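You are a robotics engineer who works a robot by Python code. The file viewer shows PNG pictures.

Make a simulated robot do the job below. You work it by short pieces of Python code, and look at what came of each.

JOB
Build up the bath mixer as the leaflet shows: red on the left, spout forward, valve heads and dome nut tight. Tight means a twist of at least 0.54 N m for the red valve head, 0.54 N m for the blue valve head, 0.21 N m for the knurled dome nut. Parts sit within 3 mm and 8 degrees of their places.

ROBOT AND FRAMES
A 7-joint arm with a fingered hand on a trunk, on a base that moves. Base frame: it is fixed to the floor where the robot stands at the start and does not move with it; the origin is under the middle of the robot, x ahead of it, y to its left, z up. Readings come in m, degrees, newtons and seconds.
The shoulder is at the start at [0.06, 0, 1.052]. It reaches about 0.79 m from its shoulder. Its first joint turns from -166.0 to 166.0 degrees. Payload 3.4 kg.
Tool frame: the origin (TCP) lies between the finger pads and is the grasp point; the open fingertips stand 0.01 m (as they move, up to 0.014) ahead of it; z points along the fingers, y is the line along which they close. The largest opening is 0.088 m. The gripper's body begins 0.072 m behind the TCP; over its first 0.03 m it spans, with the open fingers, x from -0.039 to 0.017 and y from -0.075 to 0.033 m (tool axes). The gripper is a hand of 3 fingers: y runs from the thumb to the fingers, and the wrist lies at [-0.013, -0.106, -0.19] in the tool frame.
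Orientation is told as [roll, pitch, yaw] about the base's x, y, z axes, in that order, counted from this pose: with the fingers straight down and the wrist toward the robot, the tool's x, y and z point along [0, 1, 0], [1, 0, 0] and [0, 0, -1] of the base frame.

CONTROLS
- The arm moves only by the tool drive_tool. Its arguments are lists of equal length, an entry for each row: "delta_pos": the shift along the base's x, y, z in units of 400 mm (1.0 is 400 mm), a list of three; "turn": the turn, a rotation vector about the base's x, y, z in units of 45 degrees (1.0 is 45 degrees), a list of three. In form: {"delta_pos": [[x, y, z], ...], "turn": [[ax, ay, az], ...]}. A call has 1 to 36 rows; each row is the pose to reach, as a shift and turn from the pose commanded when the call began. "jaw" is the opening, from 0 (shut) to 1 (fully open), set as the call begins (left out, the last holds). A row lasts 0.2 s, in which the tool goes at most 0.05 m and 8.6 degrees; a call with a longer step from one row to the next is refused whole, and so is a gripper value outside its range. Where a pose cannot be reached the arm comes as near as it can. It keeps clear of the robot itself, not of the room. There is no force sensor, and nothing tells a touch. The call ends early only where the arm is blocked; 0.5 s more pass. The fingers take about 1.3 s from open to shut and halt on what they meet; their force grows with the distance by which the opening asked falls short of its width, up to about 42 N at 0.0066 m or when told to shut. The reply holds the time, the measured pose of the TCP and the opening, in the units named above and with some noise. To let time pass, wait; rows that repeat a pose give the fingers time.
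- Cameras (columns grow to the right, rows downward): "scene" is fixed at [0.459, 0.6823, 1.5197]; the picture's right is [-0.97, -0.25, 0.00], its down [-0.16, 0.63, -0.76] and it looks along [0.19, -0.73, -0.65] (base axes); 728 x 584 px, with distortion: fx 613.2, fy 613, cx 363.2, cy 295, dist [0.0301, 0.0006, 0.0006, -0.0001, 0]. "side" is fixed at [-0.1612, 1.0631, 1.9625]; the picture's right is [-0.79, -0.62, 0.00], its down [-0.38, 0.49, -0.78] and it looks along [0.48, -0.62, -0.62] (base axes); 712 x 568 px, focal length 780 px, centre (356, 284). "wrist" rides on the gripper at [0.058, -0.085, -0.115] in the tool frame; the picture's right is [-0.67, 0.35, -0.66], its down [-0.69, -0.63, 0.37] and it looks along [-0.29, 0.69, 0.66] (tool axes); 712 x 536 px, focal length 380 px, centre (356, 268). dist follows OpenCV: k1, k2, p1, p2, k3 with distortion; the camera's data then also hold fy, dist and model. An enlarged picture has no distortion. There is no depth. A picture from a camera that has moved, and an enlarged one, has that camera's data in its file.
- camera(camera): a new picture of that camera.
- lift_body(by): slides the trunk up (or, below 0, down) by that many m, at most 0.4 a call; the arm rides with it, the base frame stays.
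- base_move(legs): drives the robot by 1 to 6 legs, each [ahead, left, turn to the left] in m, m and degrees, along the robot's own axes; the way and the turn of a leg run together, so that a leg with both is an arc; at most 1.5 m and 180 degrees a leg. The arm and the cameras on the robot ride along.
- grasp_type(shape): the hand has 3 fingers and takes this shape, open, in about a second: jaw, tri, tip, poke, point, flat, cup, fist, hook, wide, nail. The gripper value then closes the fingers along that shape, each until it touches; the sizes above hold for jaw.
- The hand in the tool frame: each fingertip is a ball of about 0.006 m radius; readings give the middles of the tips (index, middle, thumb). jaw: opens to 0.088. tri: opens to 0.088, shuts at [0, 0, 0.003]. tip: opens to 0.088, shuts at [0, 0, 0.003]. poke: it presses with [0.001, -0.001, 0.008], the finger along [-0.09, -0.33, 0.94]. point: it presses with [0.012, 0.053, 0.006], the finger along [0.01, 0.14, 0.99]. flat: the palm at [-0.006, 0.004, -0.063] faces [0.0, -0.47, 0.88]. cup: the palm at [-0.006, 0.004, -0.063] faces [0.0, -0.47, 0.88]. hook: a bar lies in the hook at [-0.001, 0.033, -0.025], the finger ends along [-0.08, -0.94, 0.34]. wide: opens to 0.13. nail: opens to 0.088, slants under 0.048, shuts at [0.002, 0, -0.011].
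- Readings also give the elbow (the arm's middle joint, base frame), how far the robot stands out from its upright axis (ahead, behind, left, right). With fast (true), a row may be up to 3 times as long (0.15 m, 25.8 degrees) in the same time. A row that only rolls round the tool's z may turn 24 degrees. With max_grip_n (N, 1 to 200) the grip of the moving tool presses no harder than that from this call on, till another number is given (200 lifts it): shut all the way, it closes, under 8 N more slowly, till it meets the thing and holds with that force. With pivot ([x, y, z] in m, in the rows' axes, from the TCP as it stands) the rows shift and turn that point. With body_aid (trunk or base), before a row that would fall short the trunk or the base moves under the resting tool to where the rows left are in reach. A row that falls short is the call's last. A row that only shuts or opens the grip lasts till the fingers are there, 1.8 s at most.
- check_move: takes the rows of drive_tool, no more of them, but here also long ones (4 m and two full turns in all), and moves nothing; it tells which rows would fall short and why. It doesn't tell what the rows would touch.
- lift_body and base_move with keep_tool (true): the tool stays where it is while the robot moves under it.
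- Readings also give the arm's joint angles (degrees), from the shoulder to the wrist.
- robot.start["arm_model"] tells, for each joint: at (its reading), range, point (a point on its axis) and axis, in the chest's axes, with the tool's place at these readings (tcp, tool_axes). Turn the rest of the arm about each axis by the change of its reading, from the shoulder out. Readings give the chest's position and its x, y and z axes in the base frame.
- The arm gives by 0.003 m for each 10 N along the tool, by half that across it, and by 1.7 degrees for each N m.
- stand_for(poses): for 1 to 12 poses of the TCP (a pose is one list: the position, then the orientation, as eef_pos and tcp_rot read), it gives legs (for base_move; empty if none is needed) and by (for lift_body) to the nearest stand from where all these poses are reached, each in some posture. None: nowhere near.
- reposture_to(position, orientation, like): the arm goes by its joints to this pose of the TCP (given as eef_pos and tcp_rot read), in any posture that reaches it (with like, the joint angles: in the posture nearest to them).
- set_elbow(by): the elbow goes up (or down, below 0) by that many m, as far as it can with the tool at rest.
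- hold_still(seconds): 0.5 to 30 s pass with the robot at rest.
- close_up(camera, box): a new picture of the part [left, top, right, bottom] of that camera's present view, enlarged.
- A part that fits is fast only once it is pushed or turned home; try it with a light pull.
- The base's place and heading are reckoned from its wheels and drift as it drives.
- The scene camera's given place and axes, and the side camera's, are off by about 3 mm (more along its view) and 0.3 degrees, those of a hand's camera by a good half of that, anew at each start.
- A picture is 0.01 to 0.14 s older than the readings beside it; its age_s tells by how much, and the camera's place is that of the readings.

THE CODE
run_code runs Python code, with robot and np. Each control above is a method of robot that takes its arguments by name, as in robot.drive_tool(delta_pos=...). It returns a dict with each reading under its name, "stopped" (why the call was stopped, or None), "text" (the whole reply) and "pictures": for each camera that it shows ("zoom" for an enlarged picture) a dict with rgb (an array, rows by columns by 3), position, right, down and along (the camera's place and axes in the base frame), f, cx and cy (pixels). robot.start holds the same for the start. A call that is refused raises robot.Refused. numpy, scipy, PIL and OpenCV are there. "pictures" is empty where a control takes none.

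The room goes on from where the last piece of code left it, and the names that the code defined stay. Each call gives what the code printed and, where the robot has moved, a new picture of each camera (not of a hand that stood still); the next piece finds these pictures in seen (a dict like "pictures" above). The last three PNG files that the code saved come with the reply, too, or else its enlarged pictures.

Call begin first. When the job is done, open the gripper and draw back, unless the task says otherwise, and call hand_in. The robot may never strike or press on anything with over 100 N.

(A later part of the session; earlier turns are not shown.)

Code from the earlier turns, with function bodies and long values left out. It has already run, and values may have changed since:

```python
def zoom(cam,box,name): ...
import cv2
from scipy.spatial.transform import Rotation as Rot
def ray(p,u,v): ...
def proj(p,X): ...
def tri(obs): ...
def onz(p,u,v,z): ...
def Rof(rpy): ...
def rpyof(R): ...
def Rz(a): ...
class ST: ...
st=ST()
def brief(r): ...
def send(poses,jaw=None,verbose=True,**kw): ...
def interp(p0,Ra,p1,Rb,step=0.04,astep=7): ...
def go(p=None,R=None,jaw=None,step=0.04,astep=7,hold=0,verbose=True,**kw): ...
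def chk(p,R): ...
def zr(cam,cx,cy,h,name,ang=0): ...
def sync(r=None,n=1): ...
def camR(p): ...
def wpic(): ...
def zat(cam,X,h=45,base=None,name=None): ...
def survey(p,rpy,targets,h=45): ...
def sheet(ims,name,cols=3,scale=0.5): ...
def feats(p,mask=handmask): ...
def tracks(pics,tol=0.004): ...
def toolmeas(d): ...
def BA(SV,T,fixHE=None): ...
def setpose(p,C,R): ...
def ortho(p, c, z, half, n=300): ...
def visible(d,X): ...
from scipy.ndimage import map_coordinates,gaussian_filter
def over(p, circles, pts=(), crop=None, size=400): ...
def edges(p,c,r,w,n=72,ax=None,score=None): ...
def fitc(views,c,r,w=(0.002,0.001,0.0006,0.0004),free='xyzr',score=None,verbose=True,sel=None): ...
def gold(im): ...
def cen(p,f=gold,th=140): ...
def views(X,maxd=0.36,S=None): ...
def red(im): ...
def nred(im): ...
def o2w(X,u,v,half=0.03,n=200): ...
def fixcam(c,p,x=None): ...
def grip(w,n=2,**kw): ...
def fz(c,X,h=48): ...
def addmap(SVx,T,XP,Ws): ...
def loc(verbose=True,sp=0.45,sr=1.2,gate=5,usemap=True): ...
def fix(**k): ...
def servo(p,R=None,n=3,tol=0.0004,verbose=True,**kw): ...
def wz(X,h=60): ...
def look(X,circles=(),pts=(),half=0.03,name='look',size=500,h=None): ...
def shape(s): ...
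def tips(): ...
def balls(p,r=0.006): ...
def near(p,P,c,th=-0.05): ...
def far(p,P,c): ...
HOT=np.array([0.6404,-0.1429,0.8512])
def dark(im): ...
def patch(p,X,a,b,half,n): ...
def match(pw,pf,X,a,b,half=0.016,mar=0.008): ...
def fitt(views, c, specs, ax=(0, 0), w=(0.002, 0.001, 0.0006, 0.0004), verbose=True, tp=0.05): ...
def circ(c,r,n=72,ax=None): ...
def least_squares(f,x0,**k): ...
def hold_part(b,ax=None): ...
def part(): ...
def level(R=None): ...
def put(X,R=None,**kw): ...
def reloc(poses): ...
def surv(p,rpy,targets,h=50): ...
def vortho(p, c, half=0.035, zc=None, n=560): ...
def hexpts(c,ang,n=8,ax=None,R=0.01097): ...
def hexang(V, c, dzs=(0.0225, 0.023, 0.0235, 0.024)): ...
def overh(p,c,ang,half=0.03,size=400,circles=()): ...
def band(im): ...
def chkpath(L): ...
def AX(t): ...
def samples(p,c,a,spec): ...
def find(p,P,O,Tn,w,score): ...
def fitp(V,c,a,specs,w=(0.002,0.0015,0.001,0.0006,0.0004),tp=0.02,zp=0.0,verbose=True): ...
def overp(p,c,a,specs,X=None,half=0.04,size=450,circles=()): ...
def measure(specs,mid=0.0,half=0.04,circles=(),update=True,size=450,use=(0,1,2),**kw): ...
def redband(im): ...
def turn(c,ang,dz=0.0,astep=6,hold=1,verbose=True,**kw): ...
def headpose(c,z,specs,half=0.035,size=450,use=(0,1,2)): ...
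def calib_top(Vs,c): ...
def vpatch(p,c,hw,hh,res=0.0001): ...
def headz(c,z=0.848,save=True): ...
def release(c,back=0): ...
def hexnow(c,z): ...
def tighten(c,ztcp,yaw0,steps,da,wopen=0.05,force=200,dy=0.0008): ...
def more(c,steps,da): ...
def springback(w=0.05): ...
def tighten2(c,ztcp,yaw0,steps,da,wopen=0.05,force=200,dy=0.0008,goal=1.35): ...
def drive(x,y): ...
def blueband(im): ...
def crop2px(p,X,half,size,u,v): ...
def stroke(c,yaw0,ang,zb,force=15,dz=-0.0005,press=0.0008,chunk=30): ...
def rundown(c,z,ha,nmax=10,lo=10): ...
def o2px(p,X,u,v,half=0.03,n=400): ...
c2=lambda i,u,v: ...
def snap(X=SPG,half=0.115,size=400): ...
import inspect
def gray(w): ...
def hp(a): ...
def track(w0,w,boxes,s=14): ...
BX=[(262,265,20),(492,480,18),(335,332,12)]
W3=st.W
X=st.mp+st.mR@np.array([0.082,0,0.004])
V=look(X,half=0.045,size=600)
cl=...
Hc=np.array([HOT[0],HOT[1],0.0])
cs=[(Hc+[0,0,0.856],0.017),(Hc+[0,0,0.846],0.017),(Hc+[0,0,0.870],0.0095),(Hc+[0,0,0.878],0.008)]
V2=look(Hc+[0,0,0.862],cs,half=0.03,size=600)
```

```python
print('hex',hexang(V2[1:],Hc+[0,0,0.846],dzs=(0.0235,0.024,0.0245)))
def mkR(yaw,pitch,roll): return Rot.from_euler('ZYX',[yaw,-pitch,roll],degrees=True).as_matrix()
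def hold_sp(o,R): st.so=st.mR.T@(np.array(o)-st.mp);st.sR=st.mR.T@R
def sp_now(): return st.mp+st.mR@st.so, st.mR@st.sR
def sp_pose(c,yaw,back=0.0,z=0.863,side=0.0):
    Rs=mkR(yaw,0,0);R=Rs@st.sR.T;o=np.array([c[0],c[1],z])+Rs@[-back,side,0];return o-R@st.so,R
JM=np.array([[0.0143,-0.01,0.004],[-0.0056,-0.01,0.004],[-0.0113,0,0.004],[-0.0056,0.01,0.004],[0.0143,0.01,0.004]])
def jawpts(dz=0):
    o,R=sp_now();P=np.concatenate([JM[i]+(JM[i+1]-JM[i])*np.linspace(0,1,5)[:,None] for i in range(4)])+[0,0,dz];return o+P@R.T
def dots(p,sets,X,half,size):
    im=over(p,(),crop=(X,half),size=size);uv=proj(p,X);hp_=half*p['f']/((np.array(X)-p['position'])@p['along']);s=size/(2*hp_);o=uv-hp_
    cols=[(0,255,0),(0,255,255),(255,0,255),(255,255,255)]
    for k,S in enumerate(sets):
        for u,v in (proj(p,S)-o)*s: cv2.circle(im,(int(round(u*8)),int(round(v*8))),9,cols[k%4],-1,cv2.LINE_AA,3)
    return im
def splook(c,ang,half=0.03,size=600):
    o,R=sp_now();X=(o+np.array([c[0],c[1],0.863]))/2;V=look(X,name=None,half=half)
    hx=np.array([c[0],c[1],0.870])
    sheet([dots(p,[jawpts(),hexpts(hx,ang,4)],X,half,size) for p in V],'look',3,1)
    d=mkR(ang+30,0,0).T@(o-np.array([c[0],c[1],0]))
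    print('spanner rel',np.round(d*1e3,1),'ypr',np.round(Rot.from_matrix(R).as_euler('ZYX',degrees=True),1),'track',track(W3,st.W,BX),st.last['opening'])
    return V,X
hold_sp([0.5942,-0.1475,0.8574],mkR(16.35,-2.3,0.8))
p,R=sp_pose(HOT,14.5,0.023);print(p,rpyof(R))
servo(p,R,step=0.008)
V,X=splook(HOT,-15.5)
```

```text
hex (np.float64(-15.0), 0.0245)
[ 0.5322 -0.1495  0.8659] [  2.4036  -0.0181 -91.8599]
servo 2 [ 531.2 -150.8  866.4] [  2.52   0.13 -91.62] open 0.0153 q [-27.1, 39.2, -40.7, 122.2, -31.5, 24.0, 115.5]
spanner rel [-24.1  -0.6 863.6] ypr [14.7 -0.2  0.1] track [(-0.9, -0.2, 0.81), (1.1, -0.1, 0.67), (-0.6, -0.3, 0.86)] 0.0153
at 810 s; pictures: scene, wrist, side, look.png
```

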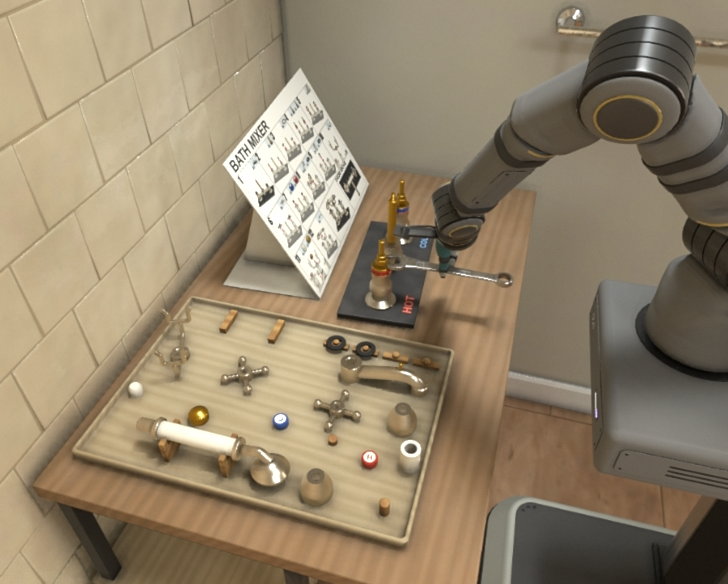

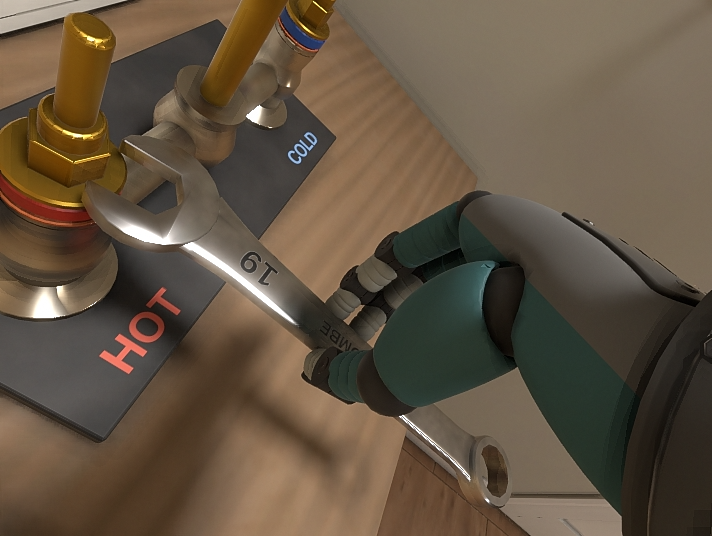

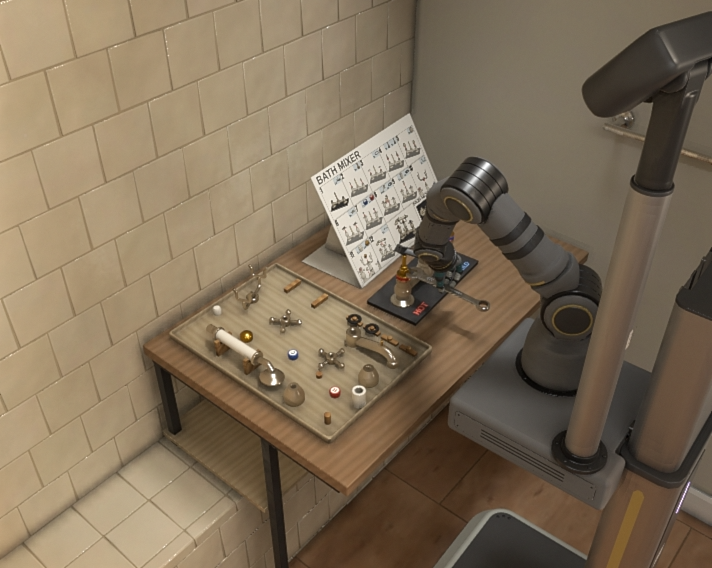

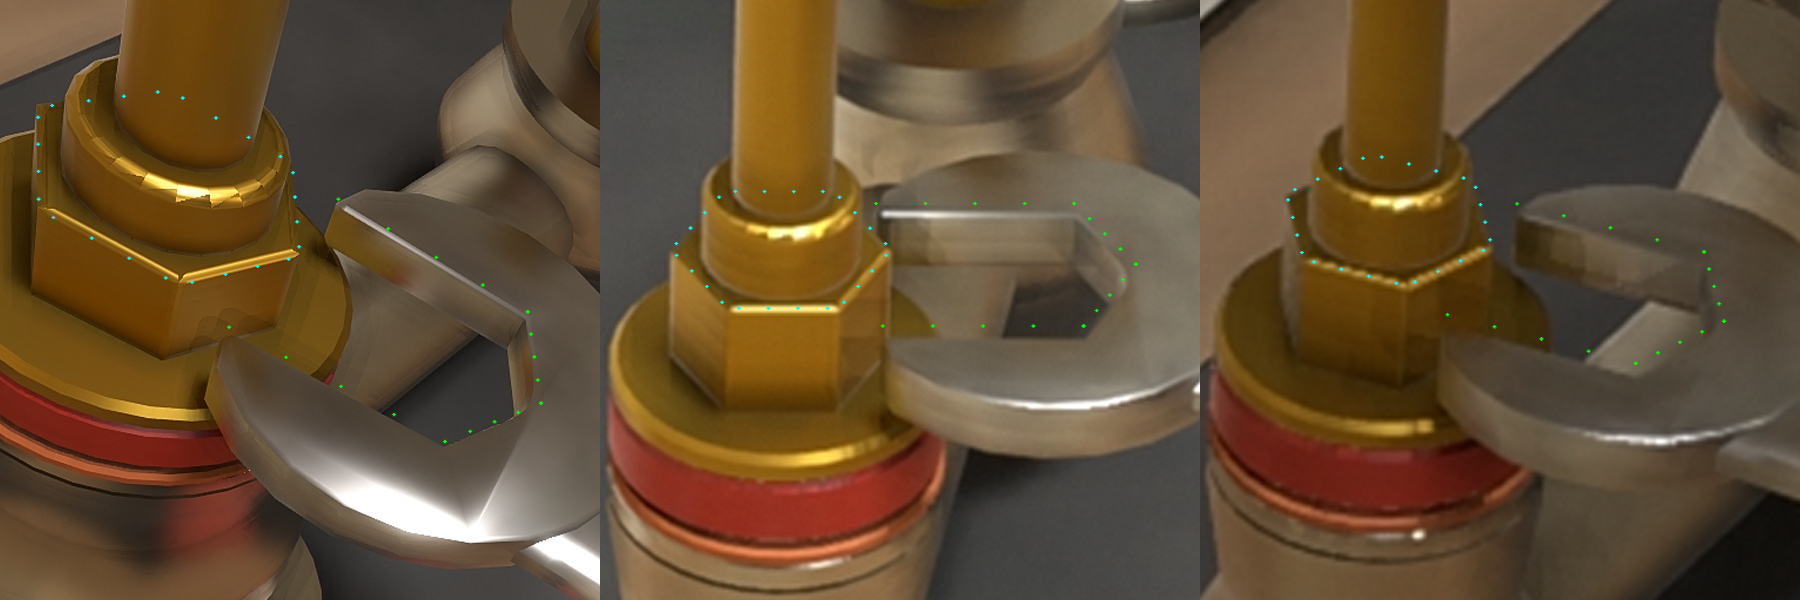

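```python
def tris(cl,V,X,half,size=600):
    out={}
    for k,v in cl.items():
        obs=[crop2px(p,X,half,size,*uv) for p,uv in zip(V,v) if uv is not None]
        P,e=tri(obs);out[k]=P;print(k,np.round(P*1e3,1),e,np.round(tri(obs[1:])[0]*1e3,1) if len(obs)>2 else '')
    return out
cl={'A':[(337,207),(282,215),(319,222)],'C':[(524,320),(474,215),(500,268)],'E':[(443,445),(484,338),(432,376)],'B':[(221,339),(288,340),(243,337)],
'h1':[(181,279),(242,309),(208,283)],'h2':[(298,252),(288,251),(288,247)],'h3':[(46,209),(126,309),(107,258)]}
o_=tris(cl,V,X,0.03)
Rj=mkR(14.7,0,0)
for k,P in o_.items(): print(k,np.round(Rj.T@(P-Hc)*1e3,1))
```

```text
A [ 633.2 -155.9  865.8] [0.0004, 0.0003, 0.0004] [ 632.8 -155.2  866.2]
C [ 614.2 -160.5  866. ] [0.0002, 0.0002, 0.0003] [ 614.1 -160.   866.3]
E [ 609.4 -141.7  865.8] [0.0002, 0.0002, 0.0003] [ 608.9 -140.6  866.6]
B [ 628.  -135.5  866.2] [0.0004, 0.0005, 0.0005] [ 627.4 -134.5  866.9]
h1 [ 632.7 -135.6  869.9] [0.0003, 0.0004, 0.0001] [ 632.3 -134.9  870.3]
h2 [ 630.3 -146.2  869.3] [0.0001, 0.0001, 0.0001] [ 630.1 -145.6  869.7]
h3 [ 643.6 -133.4  869. ] [0.0001, 0.0001, 0.0002] [ 643.8 -133.9  868.8]
A [-10.3 -10.8 865.8]
C [-29.8 -10.4 866. ]
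E [-29.7   9.  865.8]
B [-10.1  10.3 866.2]
h1 [ -5.5   9.  869.9]
h2 [-10.6  -0.6 869.3]
h3 [  5.5   8.3 869. ]
at 810 s; pictures: none, as the robot has not moved
```

```python
hold_sp(Hc+Rj@[-0.0241,-0.0004,0.862],mkR(14.7,0,0))
dj=Rj@[1,0,0]
r=go(st.p+dj*0.009+[0,0.0003,0.0003],step=0.0015,hold=2);loc()
V,X=splook(HOT,-15.3)
```

```text
t=812.3 pos=[ 0.5401 -0.1496  0.8657] rot=[  2.5   0.1 -91.4] open=0.0153 stop=None q=[-26.1, 39.8, -39.5, 120.1, -30.6, 25.2, 114.7]
loc n 7 corr [0. 0. 0.] p [ 540.6 -149.3  865.4] rpy [  2.51   0.16 -91.59] err [ 0.7 -1.1 -1.3]
spanner rel [-14.6  -1.3 861. ] ypr [14.7 -0.   0. ] track [(-1.6, 0.8, 0.8), (1.7, -2.3, 0.66), (-0.6, -0.2, 0.87)] 0.0153
at 812 s; pictures: scene, wrist, side, look.png
```

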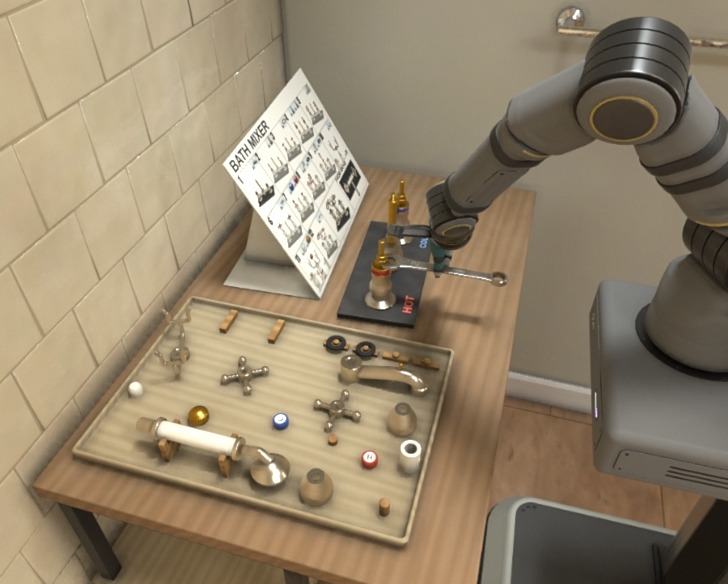

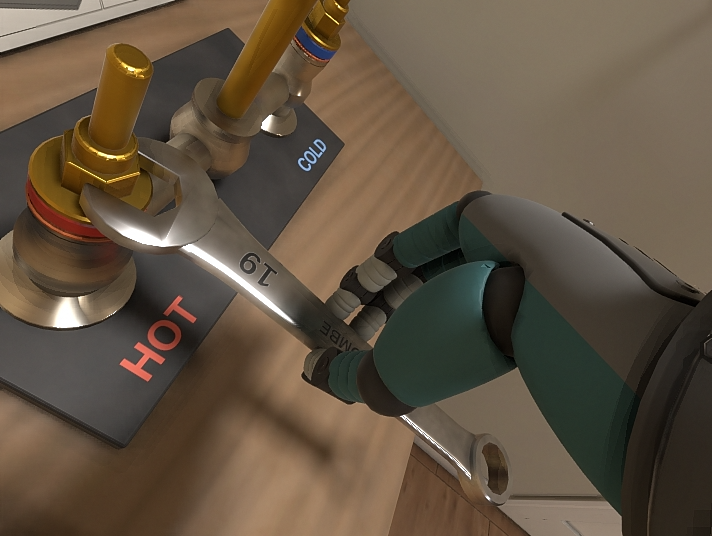

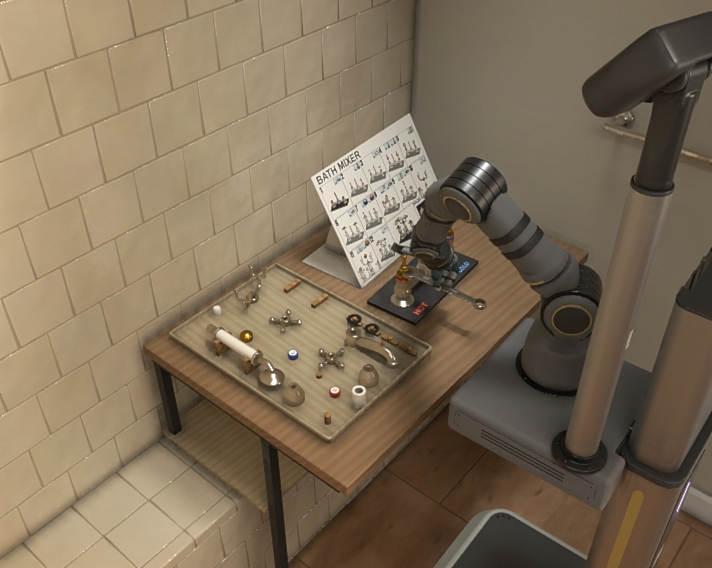

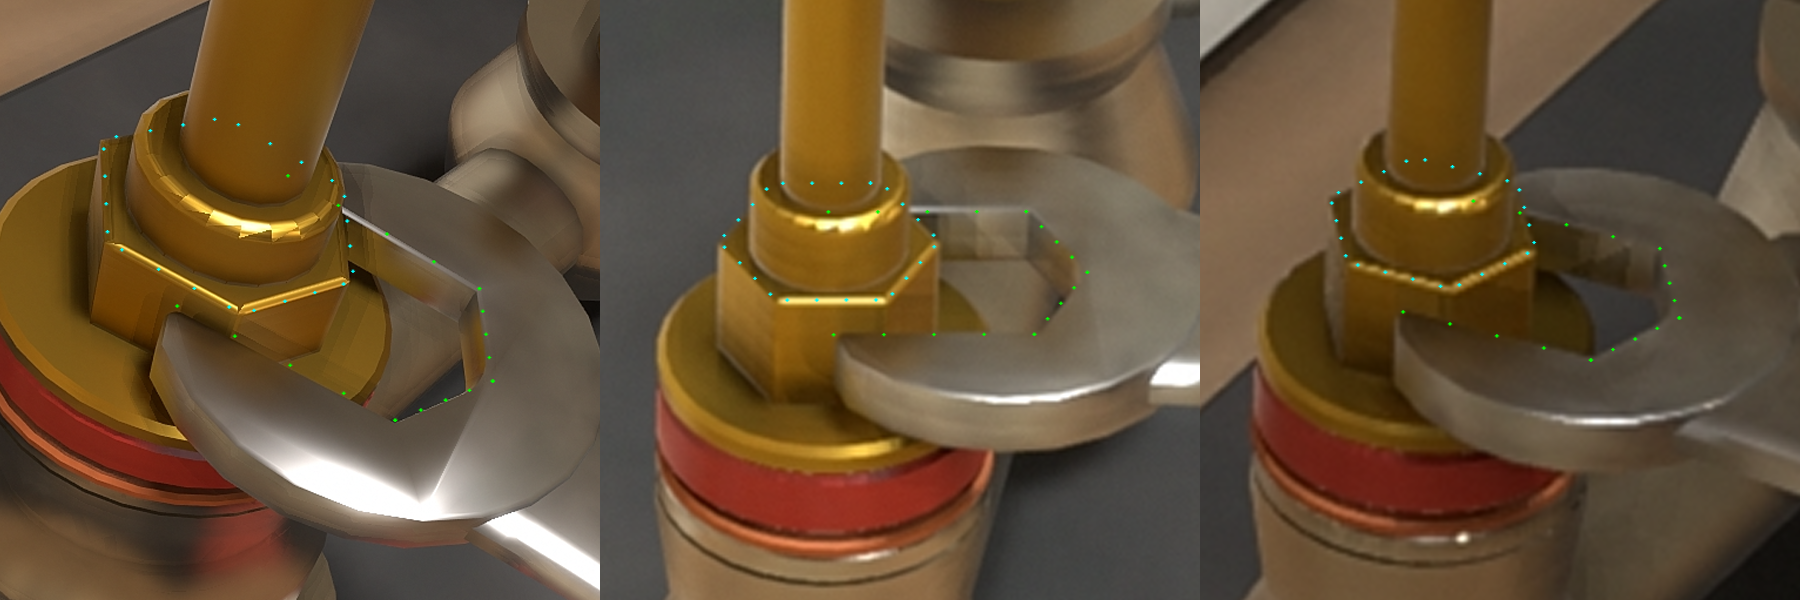

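```python
nj=Rj@[0,1,0]
r=go(st.p+dj*0.012+nj*0.0007+[0,0,0.0003],step=0.0015,hold=2);loc()
V,X=splook(HOT,-15.3)
```

```text
t=814.6 pos=[ 0.5524 -0.1462  0.8669] rot=[  2.6   0.2 -91.4] open=0.0162 stop=None q=[-24.5, 40.2, -37.3, 117.4, -30.9, 27.4, 115.0]
loc n 5 corr [0. 0. 0.] p [ 552.2 -146.   866.6] rpy [  2.56   0.18 -91.57] err [ 0.8 -1.6 -0.4]
spanner rel [ -2.6  -1.1 862.3] ypr [14.8 -0.   0. ] track [(0.6, 2.1, 0.78), (4.9, -0.2, 0.62), (1.3, 1.1, 0.78)] 0.0162
at 815 s; pictures: scene, wrist, side, look.png
```

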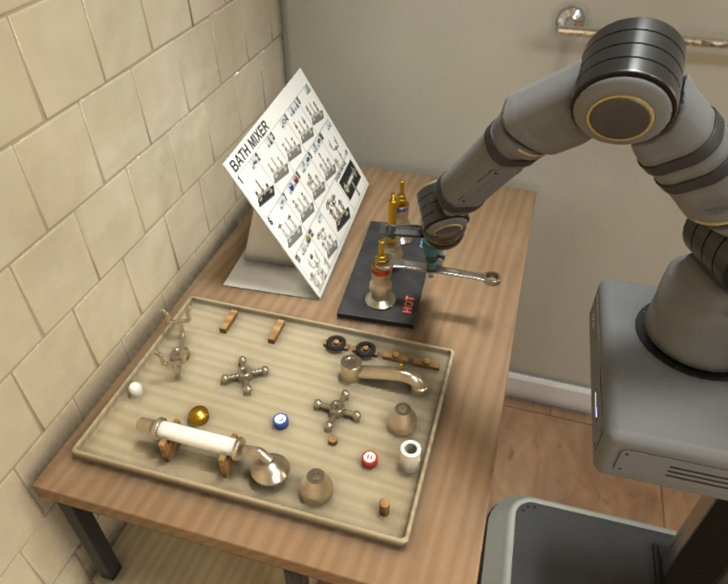

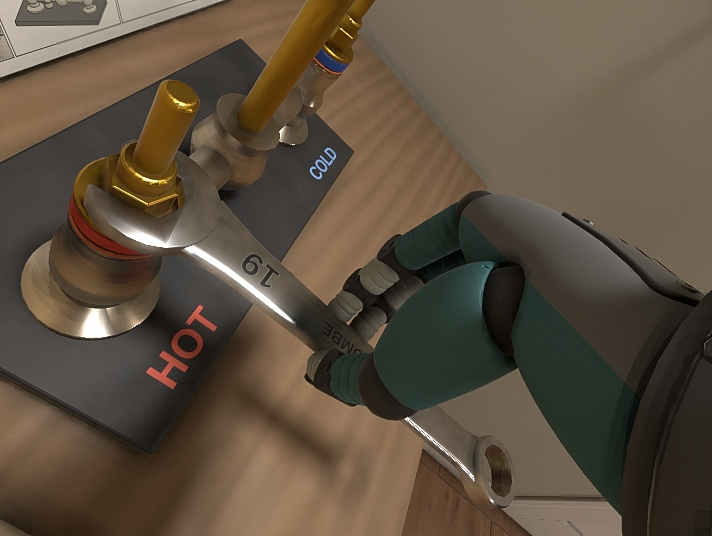

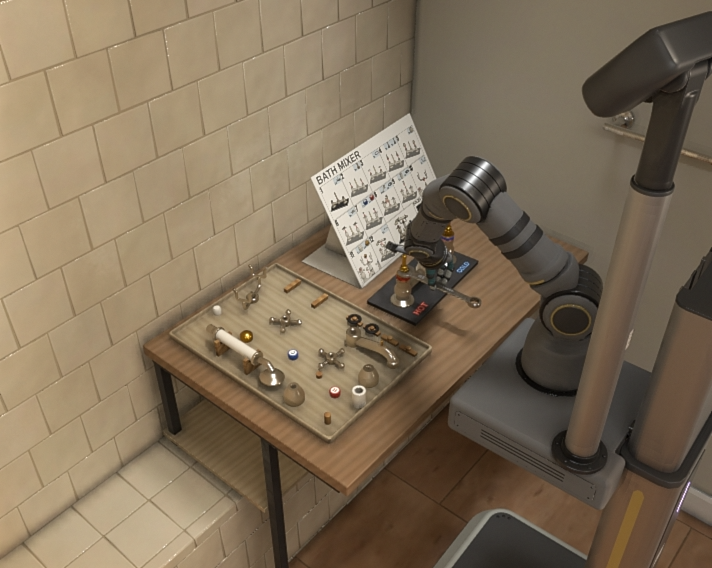

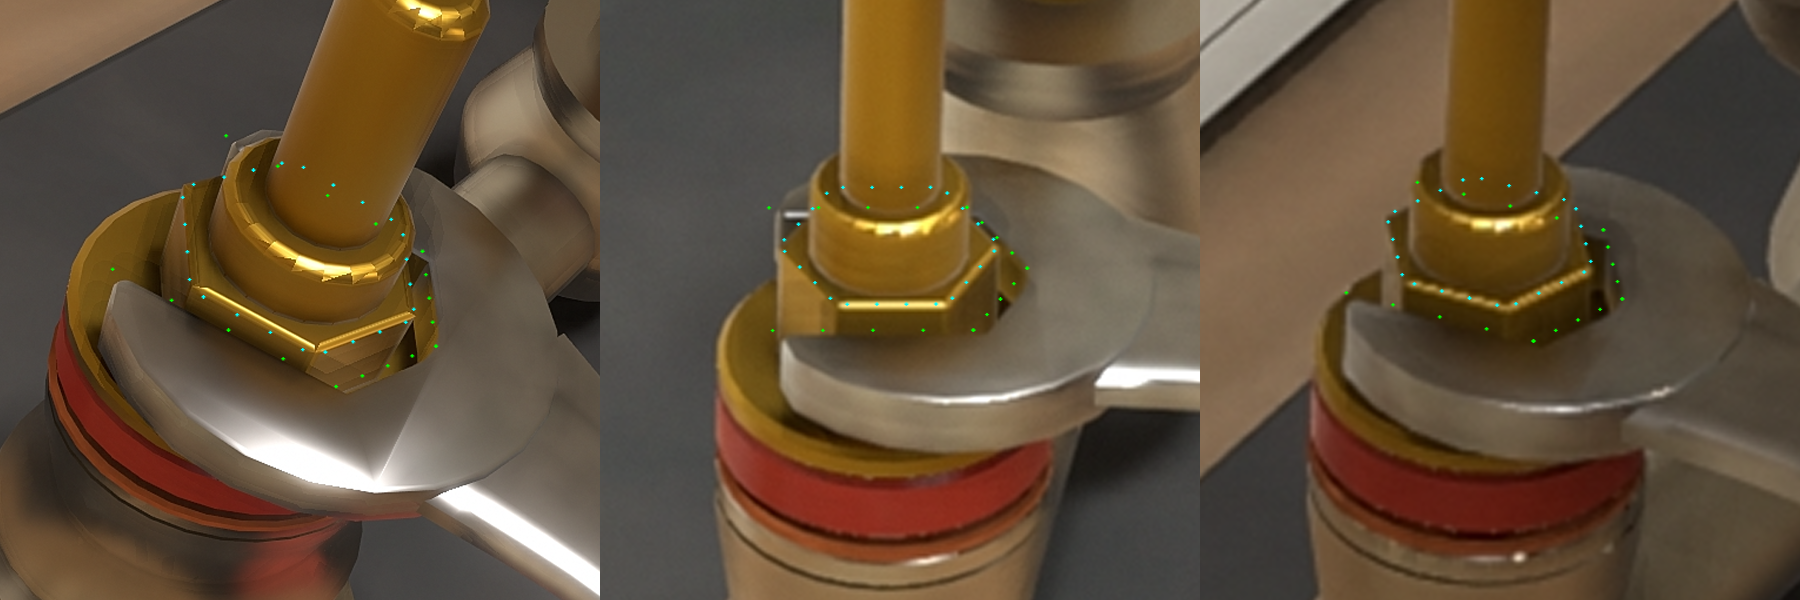

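```python
def hexfine(V,c,a0,span=14):
    for p in V:
        if '_gm' not in p:
            g=gaussian_filter(p['rgb'].astype(float).mean(2),1.5);p['_gm']=np.sqrt(np.hypot(*np.gradient(g)))
        if '_br' not in p: p['_br']=gaussian_filter(p['rgb'].astype(float).mean(2),1.0)
    A=a0+np.arange(-span,span,0.25);out=[]
    for p in V:
        d=p['position'][:2]-np.array(c[:2]);d/=np.linalg.norm(d);best=(-1,0)
        for dz in np.arange(0.8690,0.8708,0.0002):
            for a in A:
                P=hexpts([c[0],c[1],dz],a,10,R=0.0107);m=((P[:,:2]-np.array(c[:2]))@d)>0.002
                s=map_coordinates(p['_br'],proj(p,P[m])[:,::-1].T,order=1).mean()
                if s>best[0]: best=(s,a)
        out.append(best[1])
    return out
LOG=[]
def tstep(c,ang,a0):
    if ang: r=turn(c,ang,astep=1,hold=2,verbose=False)
    loc(verbose=False);Xh=np.array([c[0],c[1],0.866]);V=look(Xh,name=None,half=0.025)
    hx=hexfine(V[1:],c,a0);e=st.mR.T@(st.mp-st.p);ea=Rot.from_matrix(st.mR@st.R.T).as_rotvec(degrees=True)
    print('cmd yaw %.1f'%rpyof(st.R)[2],'hex',hx,'lag(tool)',np.round(e*1e3,1),'rot',np.round(ea,2),'trk',track(W3,st.W,BX,s=22),'open',st.last['opening'],st.last['fingertips'])
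    LOG.append([over(p,(),crop=(Xh,0.022),size=300) for p in V]);return np.mean(hx)
a=tstep(HOT,0,-15)
for i in range(3): a=tstep(HOT,-2,a)
sheet([l[k] for k in range(3) for l in LOG[-4:]],'look',4,1)
```

```text
cmd yaw -91.6 hex [np.float64(-16.25), np.float64(-17.0)] lag(tool) [0.9 1.5 0.4] rot [ 0.05 -0.04  0.05] trk [(0.6, 2.1, 0.78), (4.9, -0.2, 0.62), (1.3, 1.1, 0.78)] open 0.0162 [[0.0038, 0.0134, 0.0021], [-0.0099, 0.0146, 0.0023], [-0.0016, -0.0126, 0.0022]]
cmd yaw -93.6 hex [np.float64(-16.375), np.float64(-16.875)] lag(tool) [0.6 0.7 0.5] rot [-0.04  0.05 -0.09] trk [(1.3, 1.3, 0.78), (2.8, 0.1, 0.7), (1.4, 0.8, 0.79)] open 0.016 [[0.0034, 0.0138, 0.0028], [-0.0099, 0.0146, 0.0023], [-0.0016, -0.0126, 0.0022]]
cmd yaw -95.6 hex [np.float64(-16.375), np.float64(-16.875)] lag(tool) [0.8 1.9 0.2] rot [-0.26  0.02 -0.14] trk [(-0.1, 1.3, 0.75), (3.9, -8.8, 0.65), (1.6, -1.6, 0.75)] open 0.0163 [[0.0034, 0.0138, 0.0028], [-0.0094, 0.0146, 0.0033], [-0.0015, -0.0121, 0.0017]]
cmd yaw -97.6 hex [np.float64(-16.375), np.float64(-16.875)] lag(tool) [0.4 3.5 0.3] rot [-0.2   0.13 -0.17] trk [(-0.4, 1.3, 0.74), (2.2, -17.8, 0.47), (1.9, -3.3, 0.76)] open 0.0163 [[0.0044, 0.0145, 0.0028], [-0.0078, 0.0159, 0.0028], [-0.001, -0.011, 0.0019]]
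at 817 s; pictures: scene, wrist, side, look.png
```

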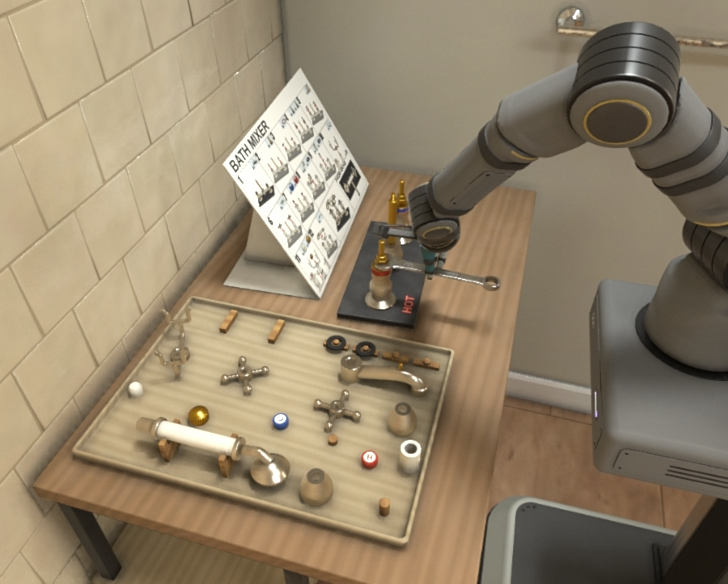

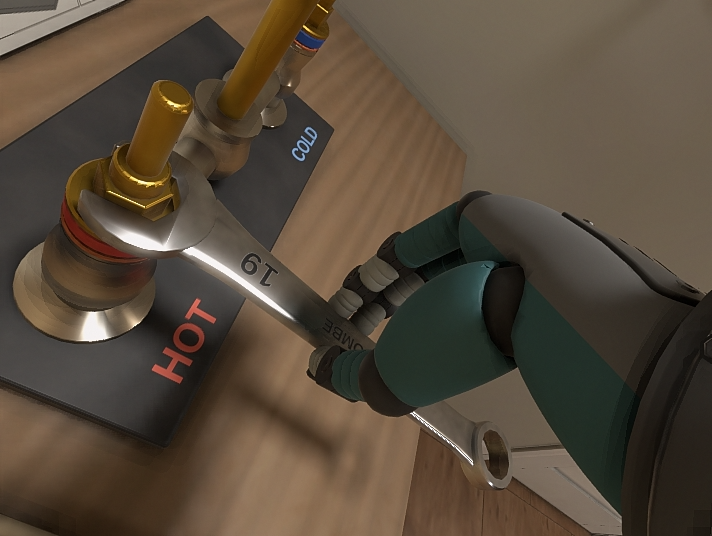

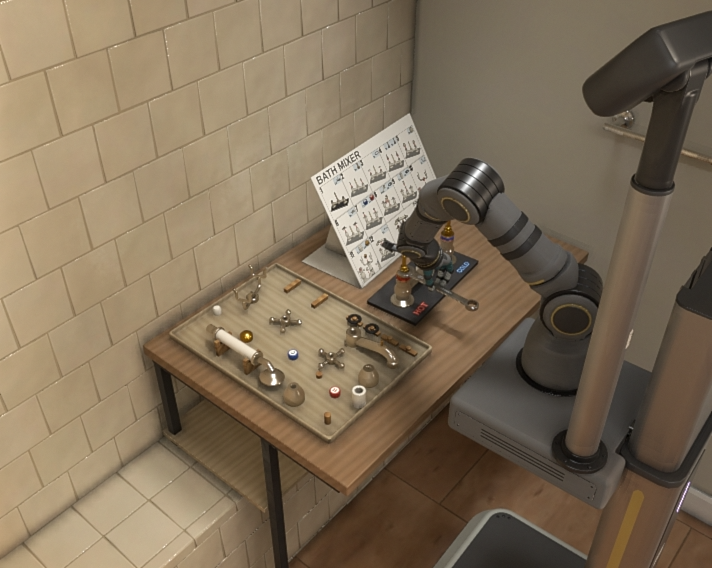

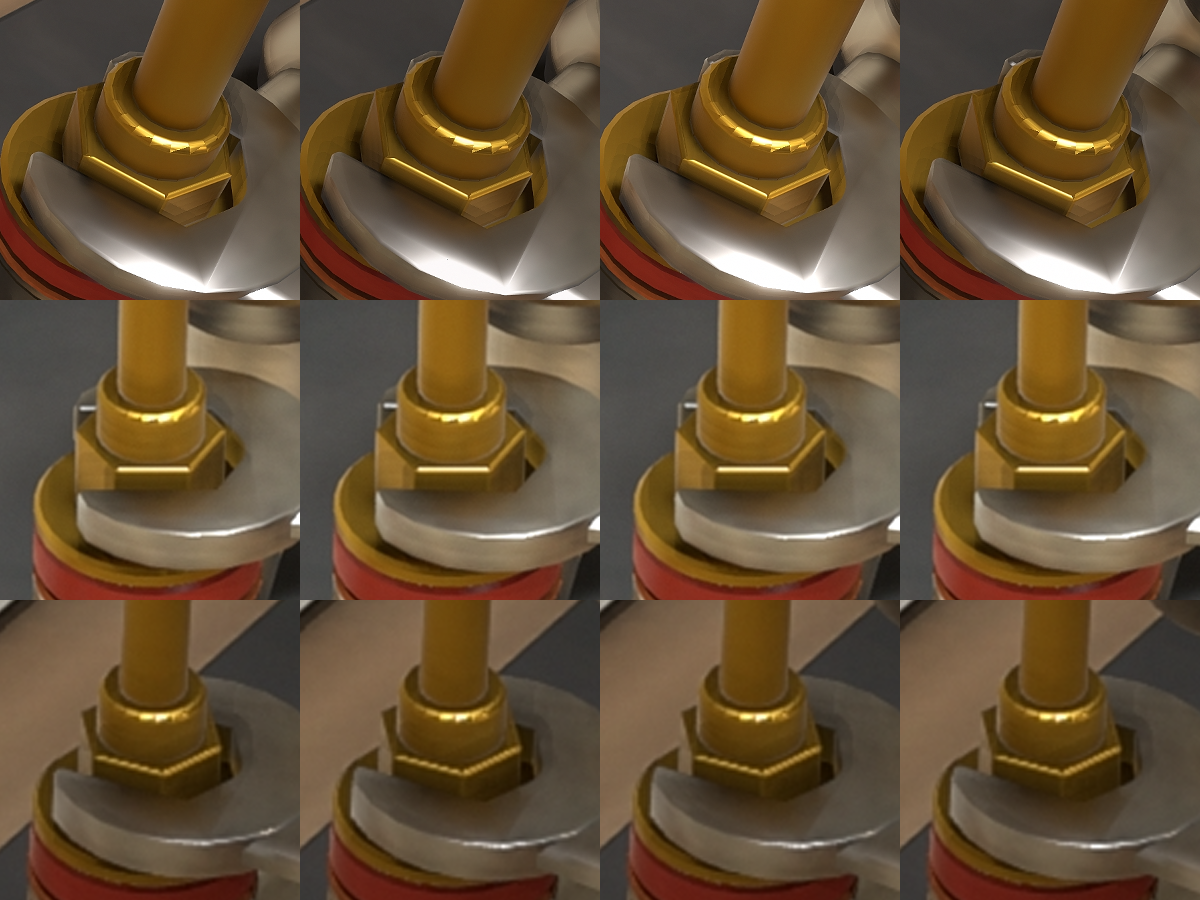

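```python
for i in range(2): a=tstep(HOT,-1,a)
sheet([l[k] for k in range(3) for l in LOG[-4:]],'look',4,1)
```

```text
cmd yaw -98.6 hex [np.float64(-16.375), np.float64(-18.125)] lag(tool) [0.8 3.5 1. ] rot [-0.41  0.28  0.37] trk [(0.1, 0.7, 0.75), (2.4, -16.7, 0.37), (1.9, -3.6, 0.73)] open 0.016 [[0.0049, 0.0145, 0.0043], [-0.0078, 0.0159, 0.0028], [-0.001, -0.011, 0.0019]]
cmd yaw -99.6 hex [np.float64(-16.25), np.float64(-18.25)] lag(tool) [ 1.   3.4 -0.2] rot [-0.24  0.22 -0.18] trk [(-0.8, 1.3, 0.75), (-0.3, -22.3, 0.28), (1.4, -3.6, 0.7)] open 0.0155 [[0.0049, 0.0145, 0.0043], [-0.0078, 0.0159, 0.0028], [-0.0001, -0.0107, 0.0025]]
at 819 s; pictures: scene, wrist, side, look.png
```

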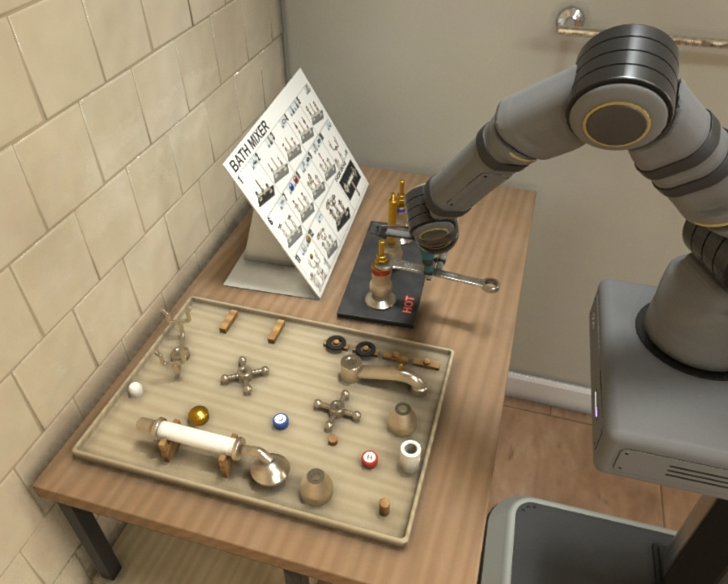

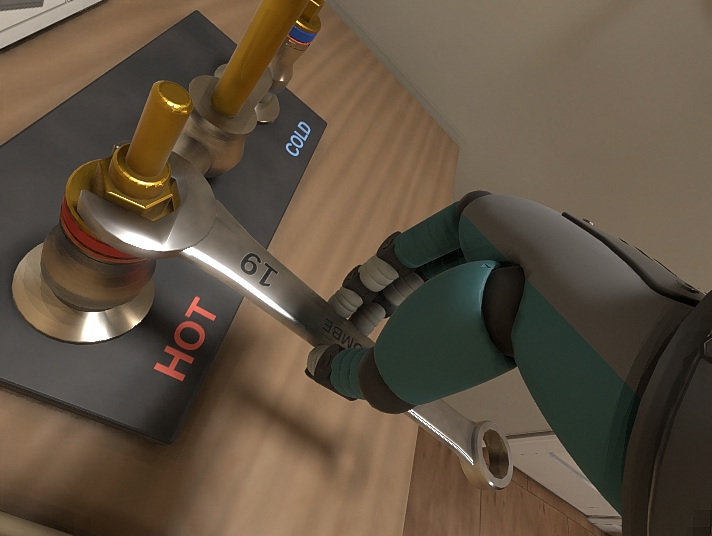

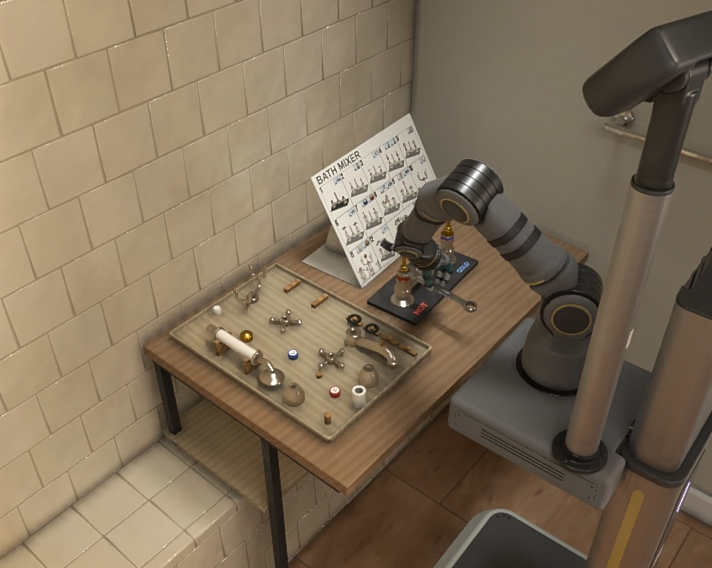

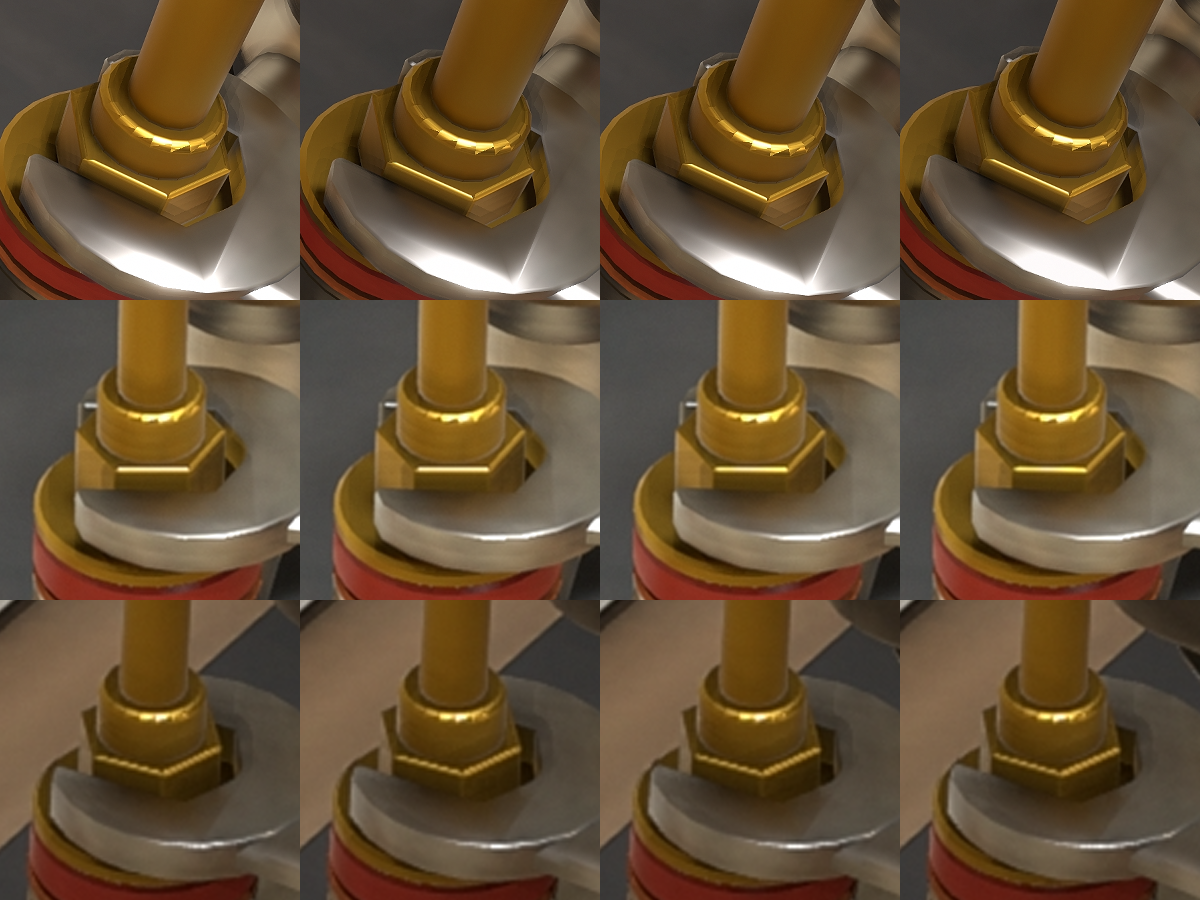

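```python
for i in range(3):
    a=tstep(HOT,-1,a)
    if (st.mR.T@(st.mp-st.p))[1]>0.005: break
sheet([l[k] for k in range(3) for l in LOG[-4:]],'look',4,1)
```

```text
cmd yaw -100.6 hex [np.float64(-19.0), np.float64(-18.25)] lag(tool) [0.3 4.3 1.7] rot [-0.35  0.19 -0.25] trk [(-0.9, 1.7, 0.74), (5.7, 3.7, 0.27), (1.7, -3.7, 0.69)] open 0.0156 [[0.0049, 0.0145, 0.0043], [-0.0078, 0.0159, 0.0028], [-0.0001, -0.0107, 0.0025]]
cmd yaw -101.6 hex [np.float64(-21.375), np.float64(-18.125)] lag(tool) [0.6 5.5 0.3] rot [-0.21  0.08 -0.05] trk [(-0.8, 1.6, 0.75), (1.8, -20.3, 0.28), (1.7, -3.8, 0.69)] open 0.0156 [[0.0049, 0.0145, 0.0043], [-0.0078, 0.0159, 0.0028], [-0.0001, -0.0107, 0.0025]]
at 821 s; pictures: scene, wrist, side, look.png
```

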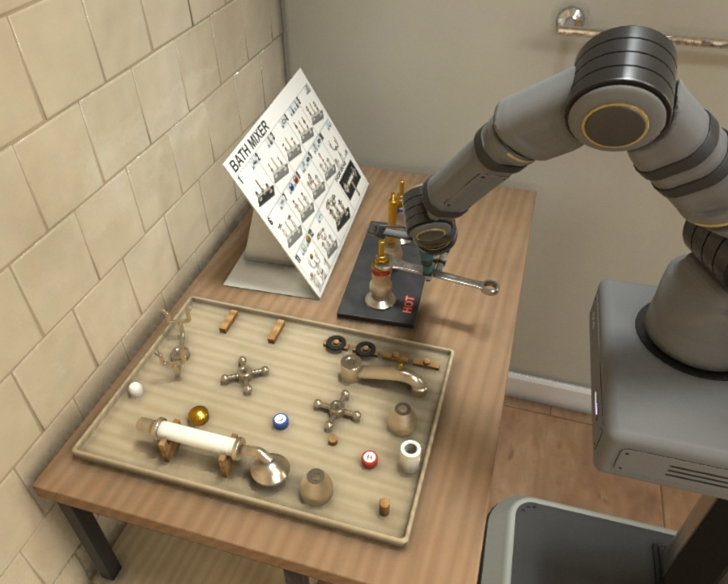

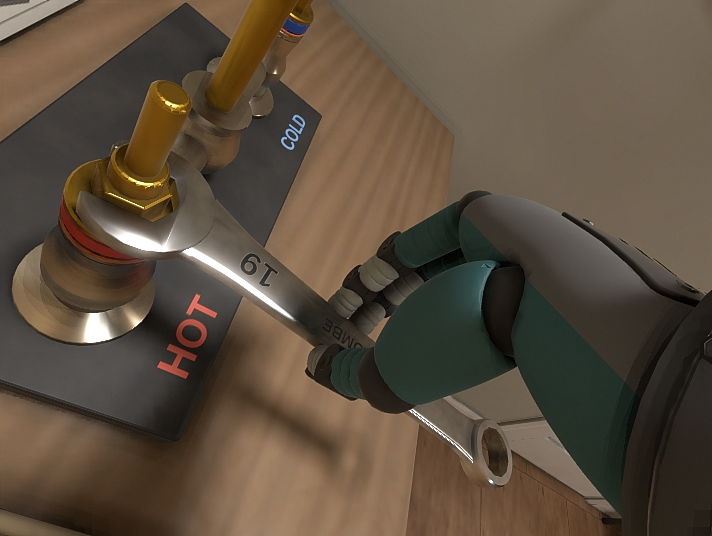

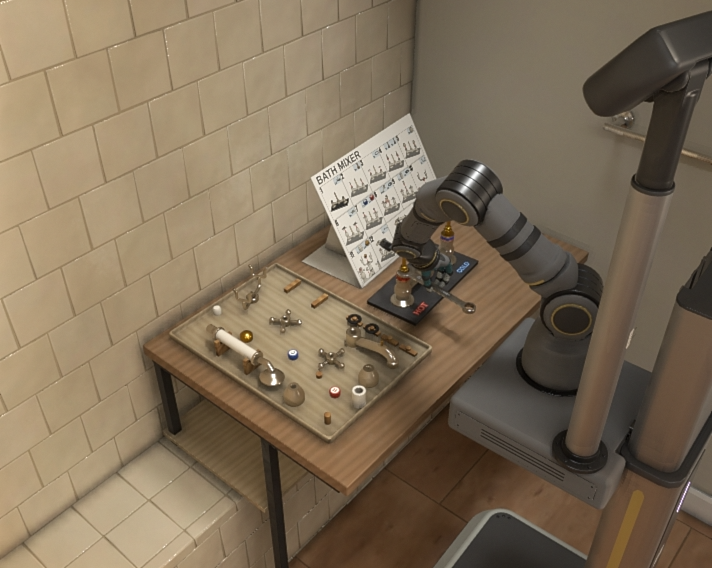

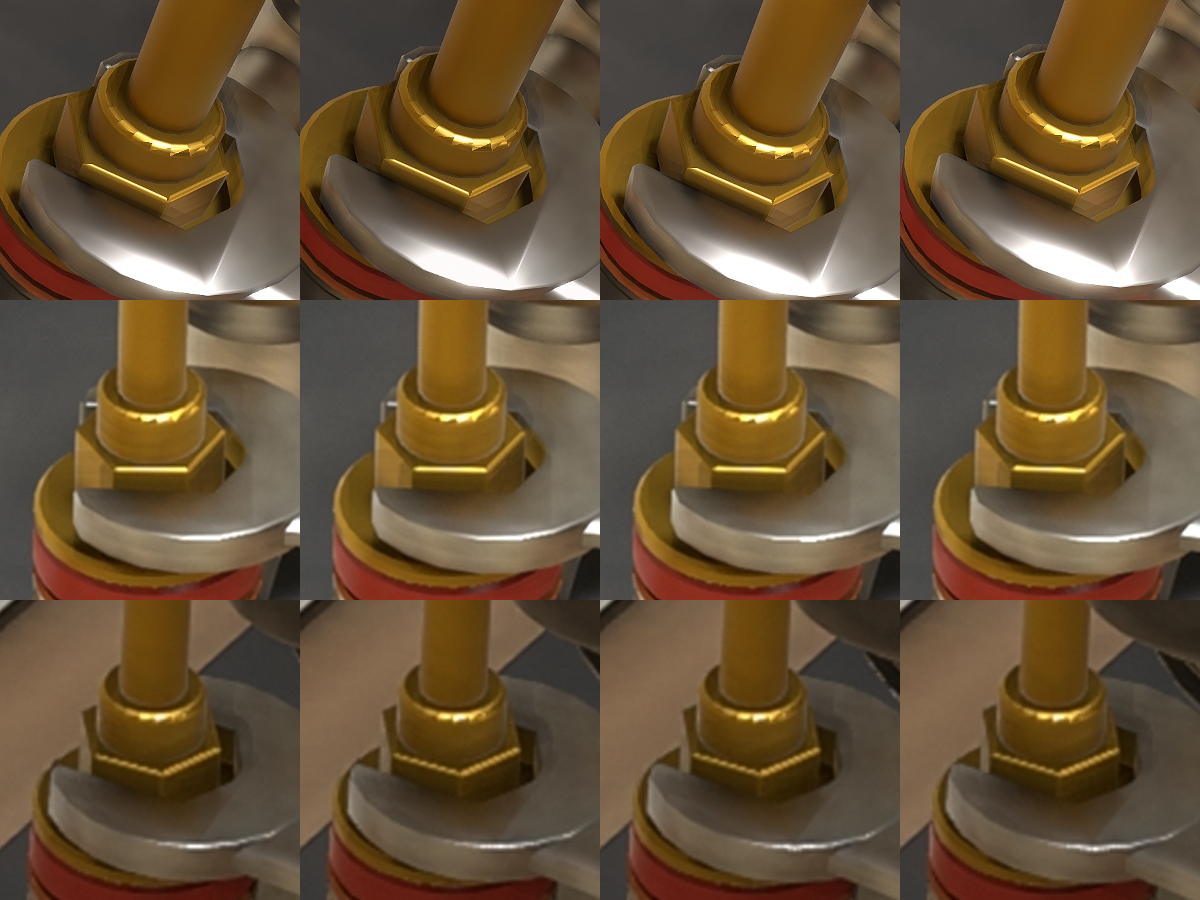

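```python
def pivfit(c,V):
    # head axis as seen by the wrist camera alone, in the tool frame (z fixed by the known height)
    w=V[0];b0=np.array([c[0],c[1],0.846])
    specs=[('cyl',0.036,0.058,0.005,gold),('rim',0.009,0.017,'all',gold)]
    return None
WH=st.W
BH=[(170,100,22),(85,300,30)]
def tstep2(c,ang,a0,W0,B):
    a=tstep(c,ang,a0);print('    head in wrist pic',track(W0,st.W,B,s=12));return a
for i in range(3):
    a=tstep2(HOT,-2,a,WH,BH)
sheet([l[k] for k in range(3) for l in LOG[-4:]],'look',4,1)
```

```text
cmd yaw -103.6 hex [np.float64(-21.25), np.float64(-23.25)] lag(tool) [1.2 4.4 0.4] rot [-0.27  0.04 -0.07] trk [(0.3, 2.3, 0.73), (2.4, -22.3, 0.27), (2.9, -3.4, 0.74)] open 0.017 [[0.0049, 0.0145, 0.0043], [-0.0093, 0.0175, 0.0024], [-0.0001, -0.0107, 0.0025]]
    head in wrist pic [(1.8, 1.6, 0.92), (-0.6, 0.9, 0.95)]
cmd yaw -105.6 hex [np.float64(-23.25), np.float64(-23.75)] lag(tool) [0.9 4.6 1.6] rot [-0.21  0.38 -0.13] trk [(0.2, 1.9, 0.72), (-12.6, -10.4, 0.25), (2.9, -3.8, 0.72)] open 0.0173 [[0.0049, 0.0145, 0.0043], [-0.0093, 0.0175, 0.0024], [-0.0001, -0.0107, 0.0025]]
    head in wrist pic [(1.7, 0.7, 0.9), (-0.6, 0.9, 0.88)]
cmd yaw -107.6 hex [np.float64(-26.75), np.float64(-24.0)] lag(tool) [1.7 4.2 1.5] rot [-0.52  0.15 -0.12] trk [(0.1, 1.9, 0.72), (-12.2, -10.6, 0.23), (2.9, -3.8, 0.71)] open 0.0173 [[0.0049, 0.0145, 0.0043], [-0.0093, 0.0175, 0.0024], [-0.0001, -0.0107, 0.0025]]
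    head in wrist pic [(1.2, 0.2, 0.88), (1.6, 1.7, 0.84)]
at 824 s; pictures: scene, wrist, side, look.png
```

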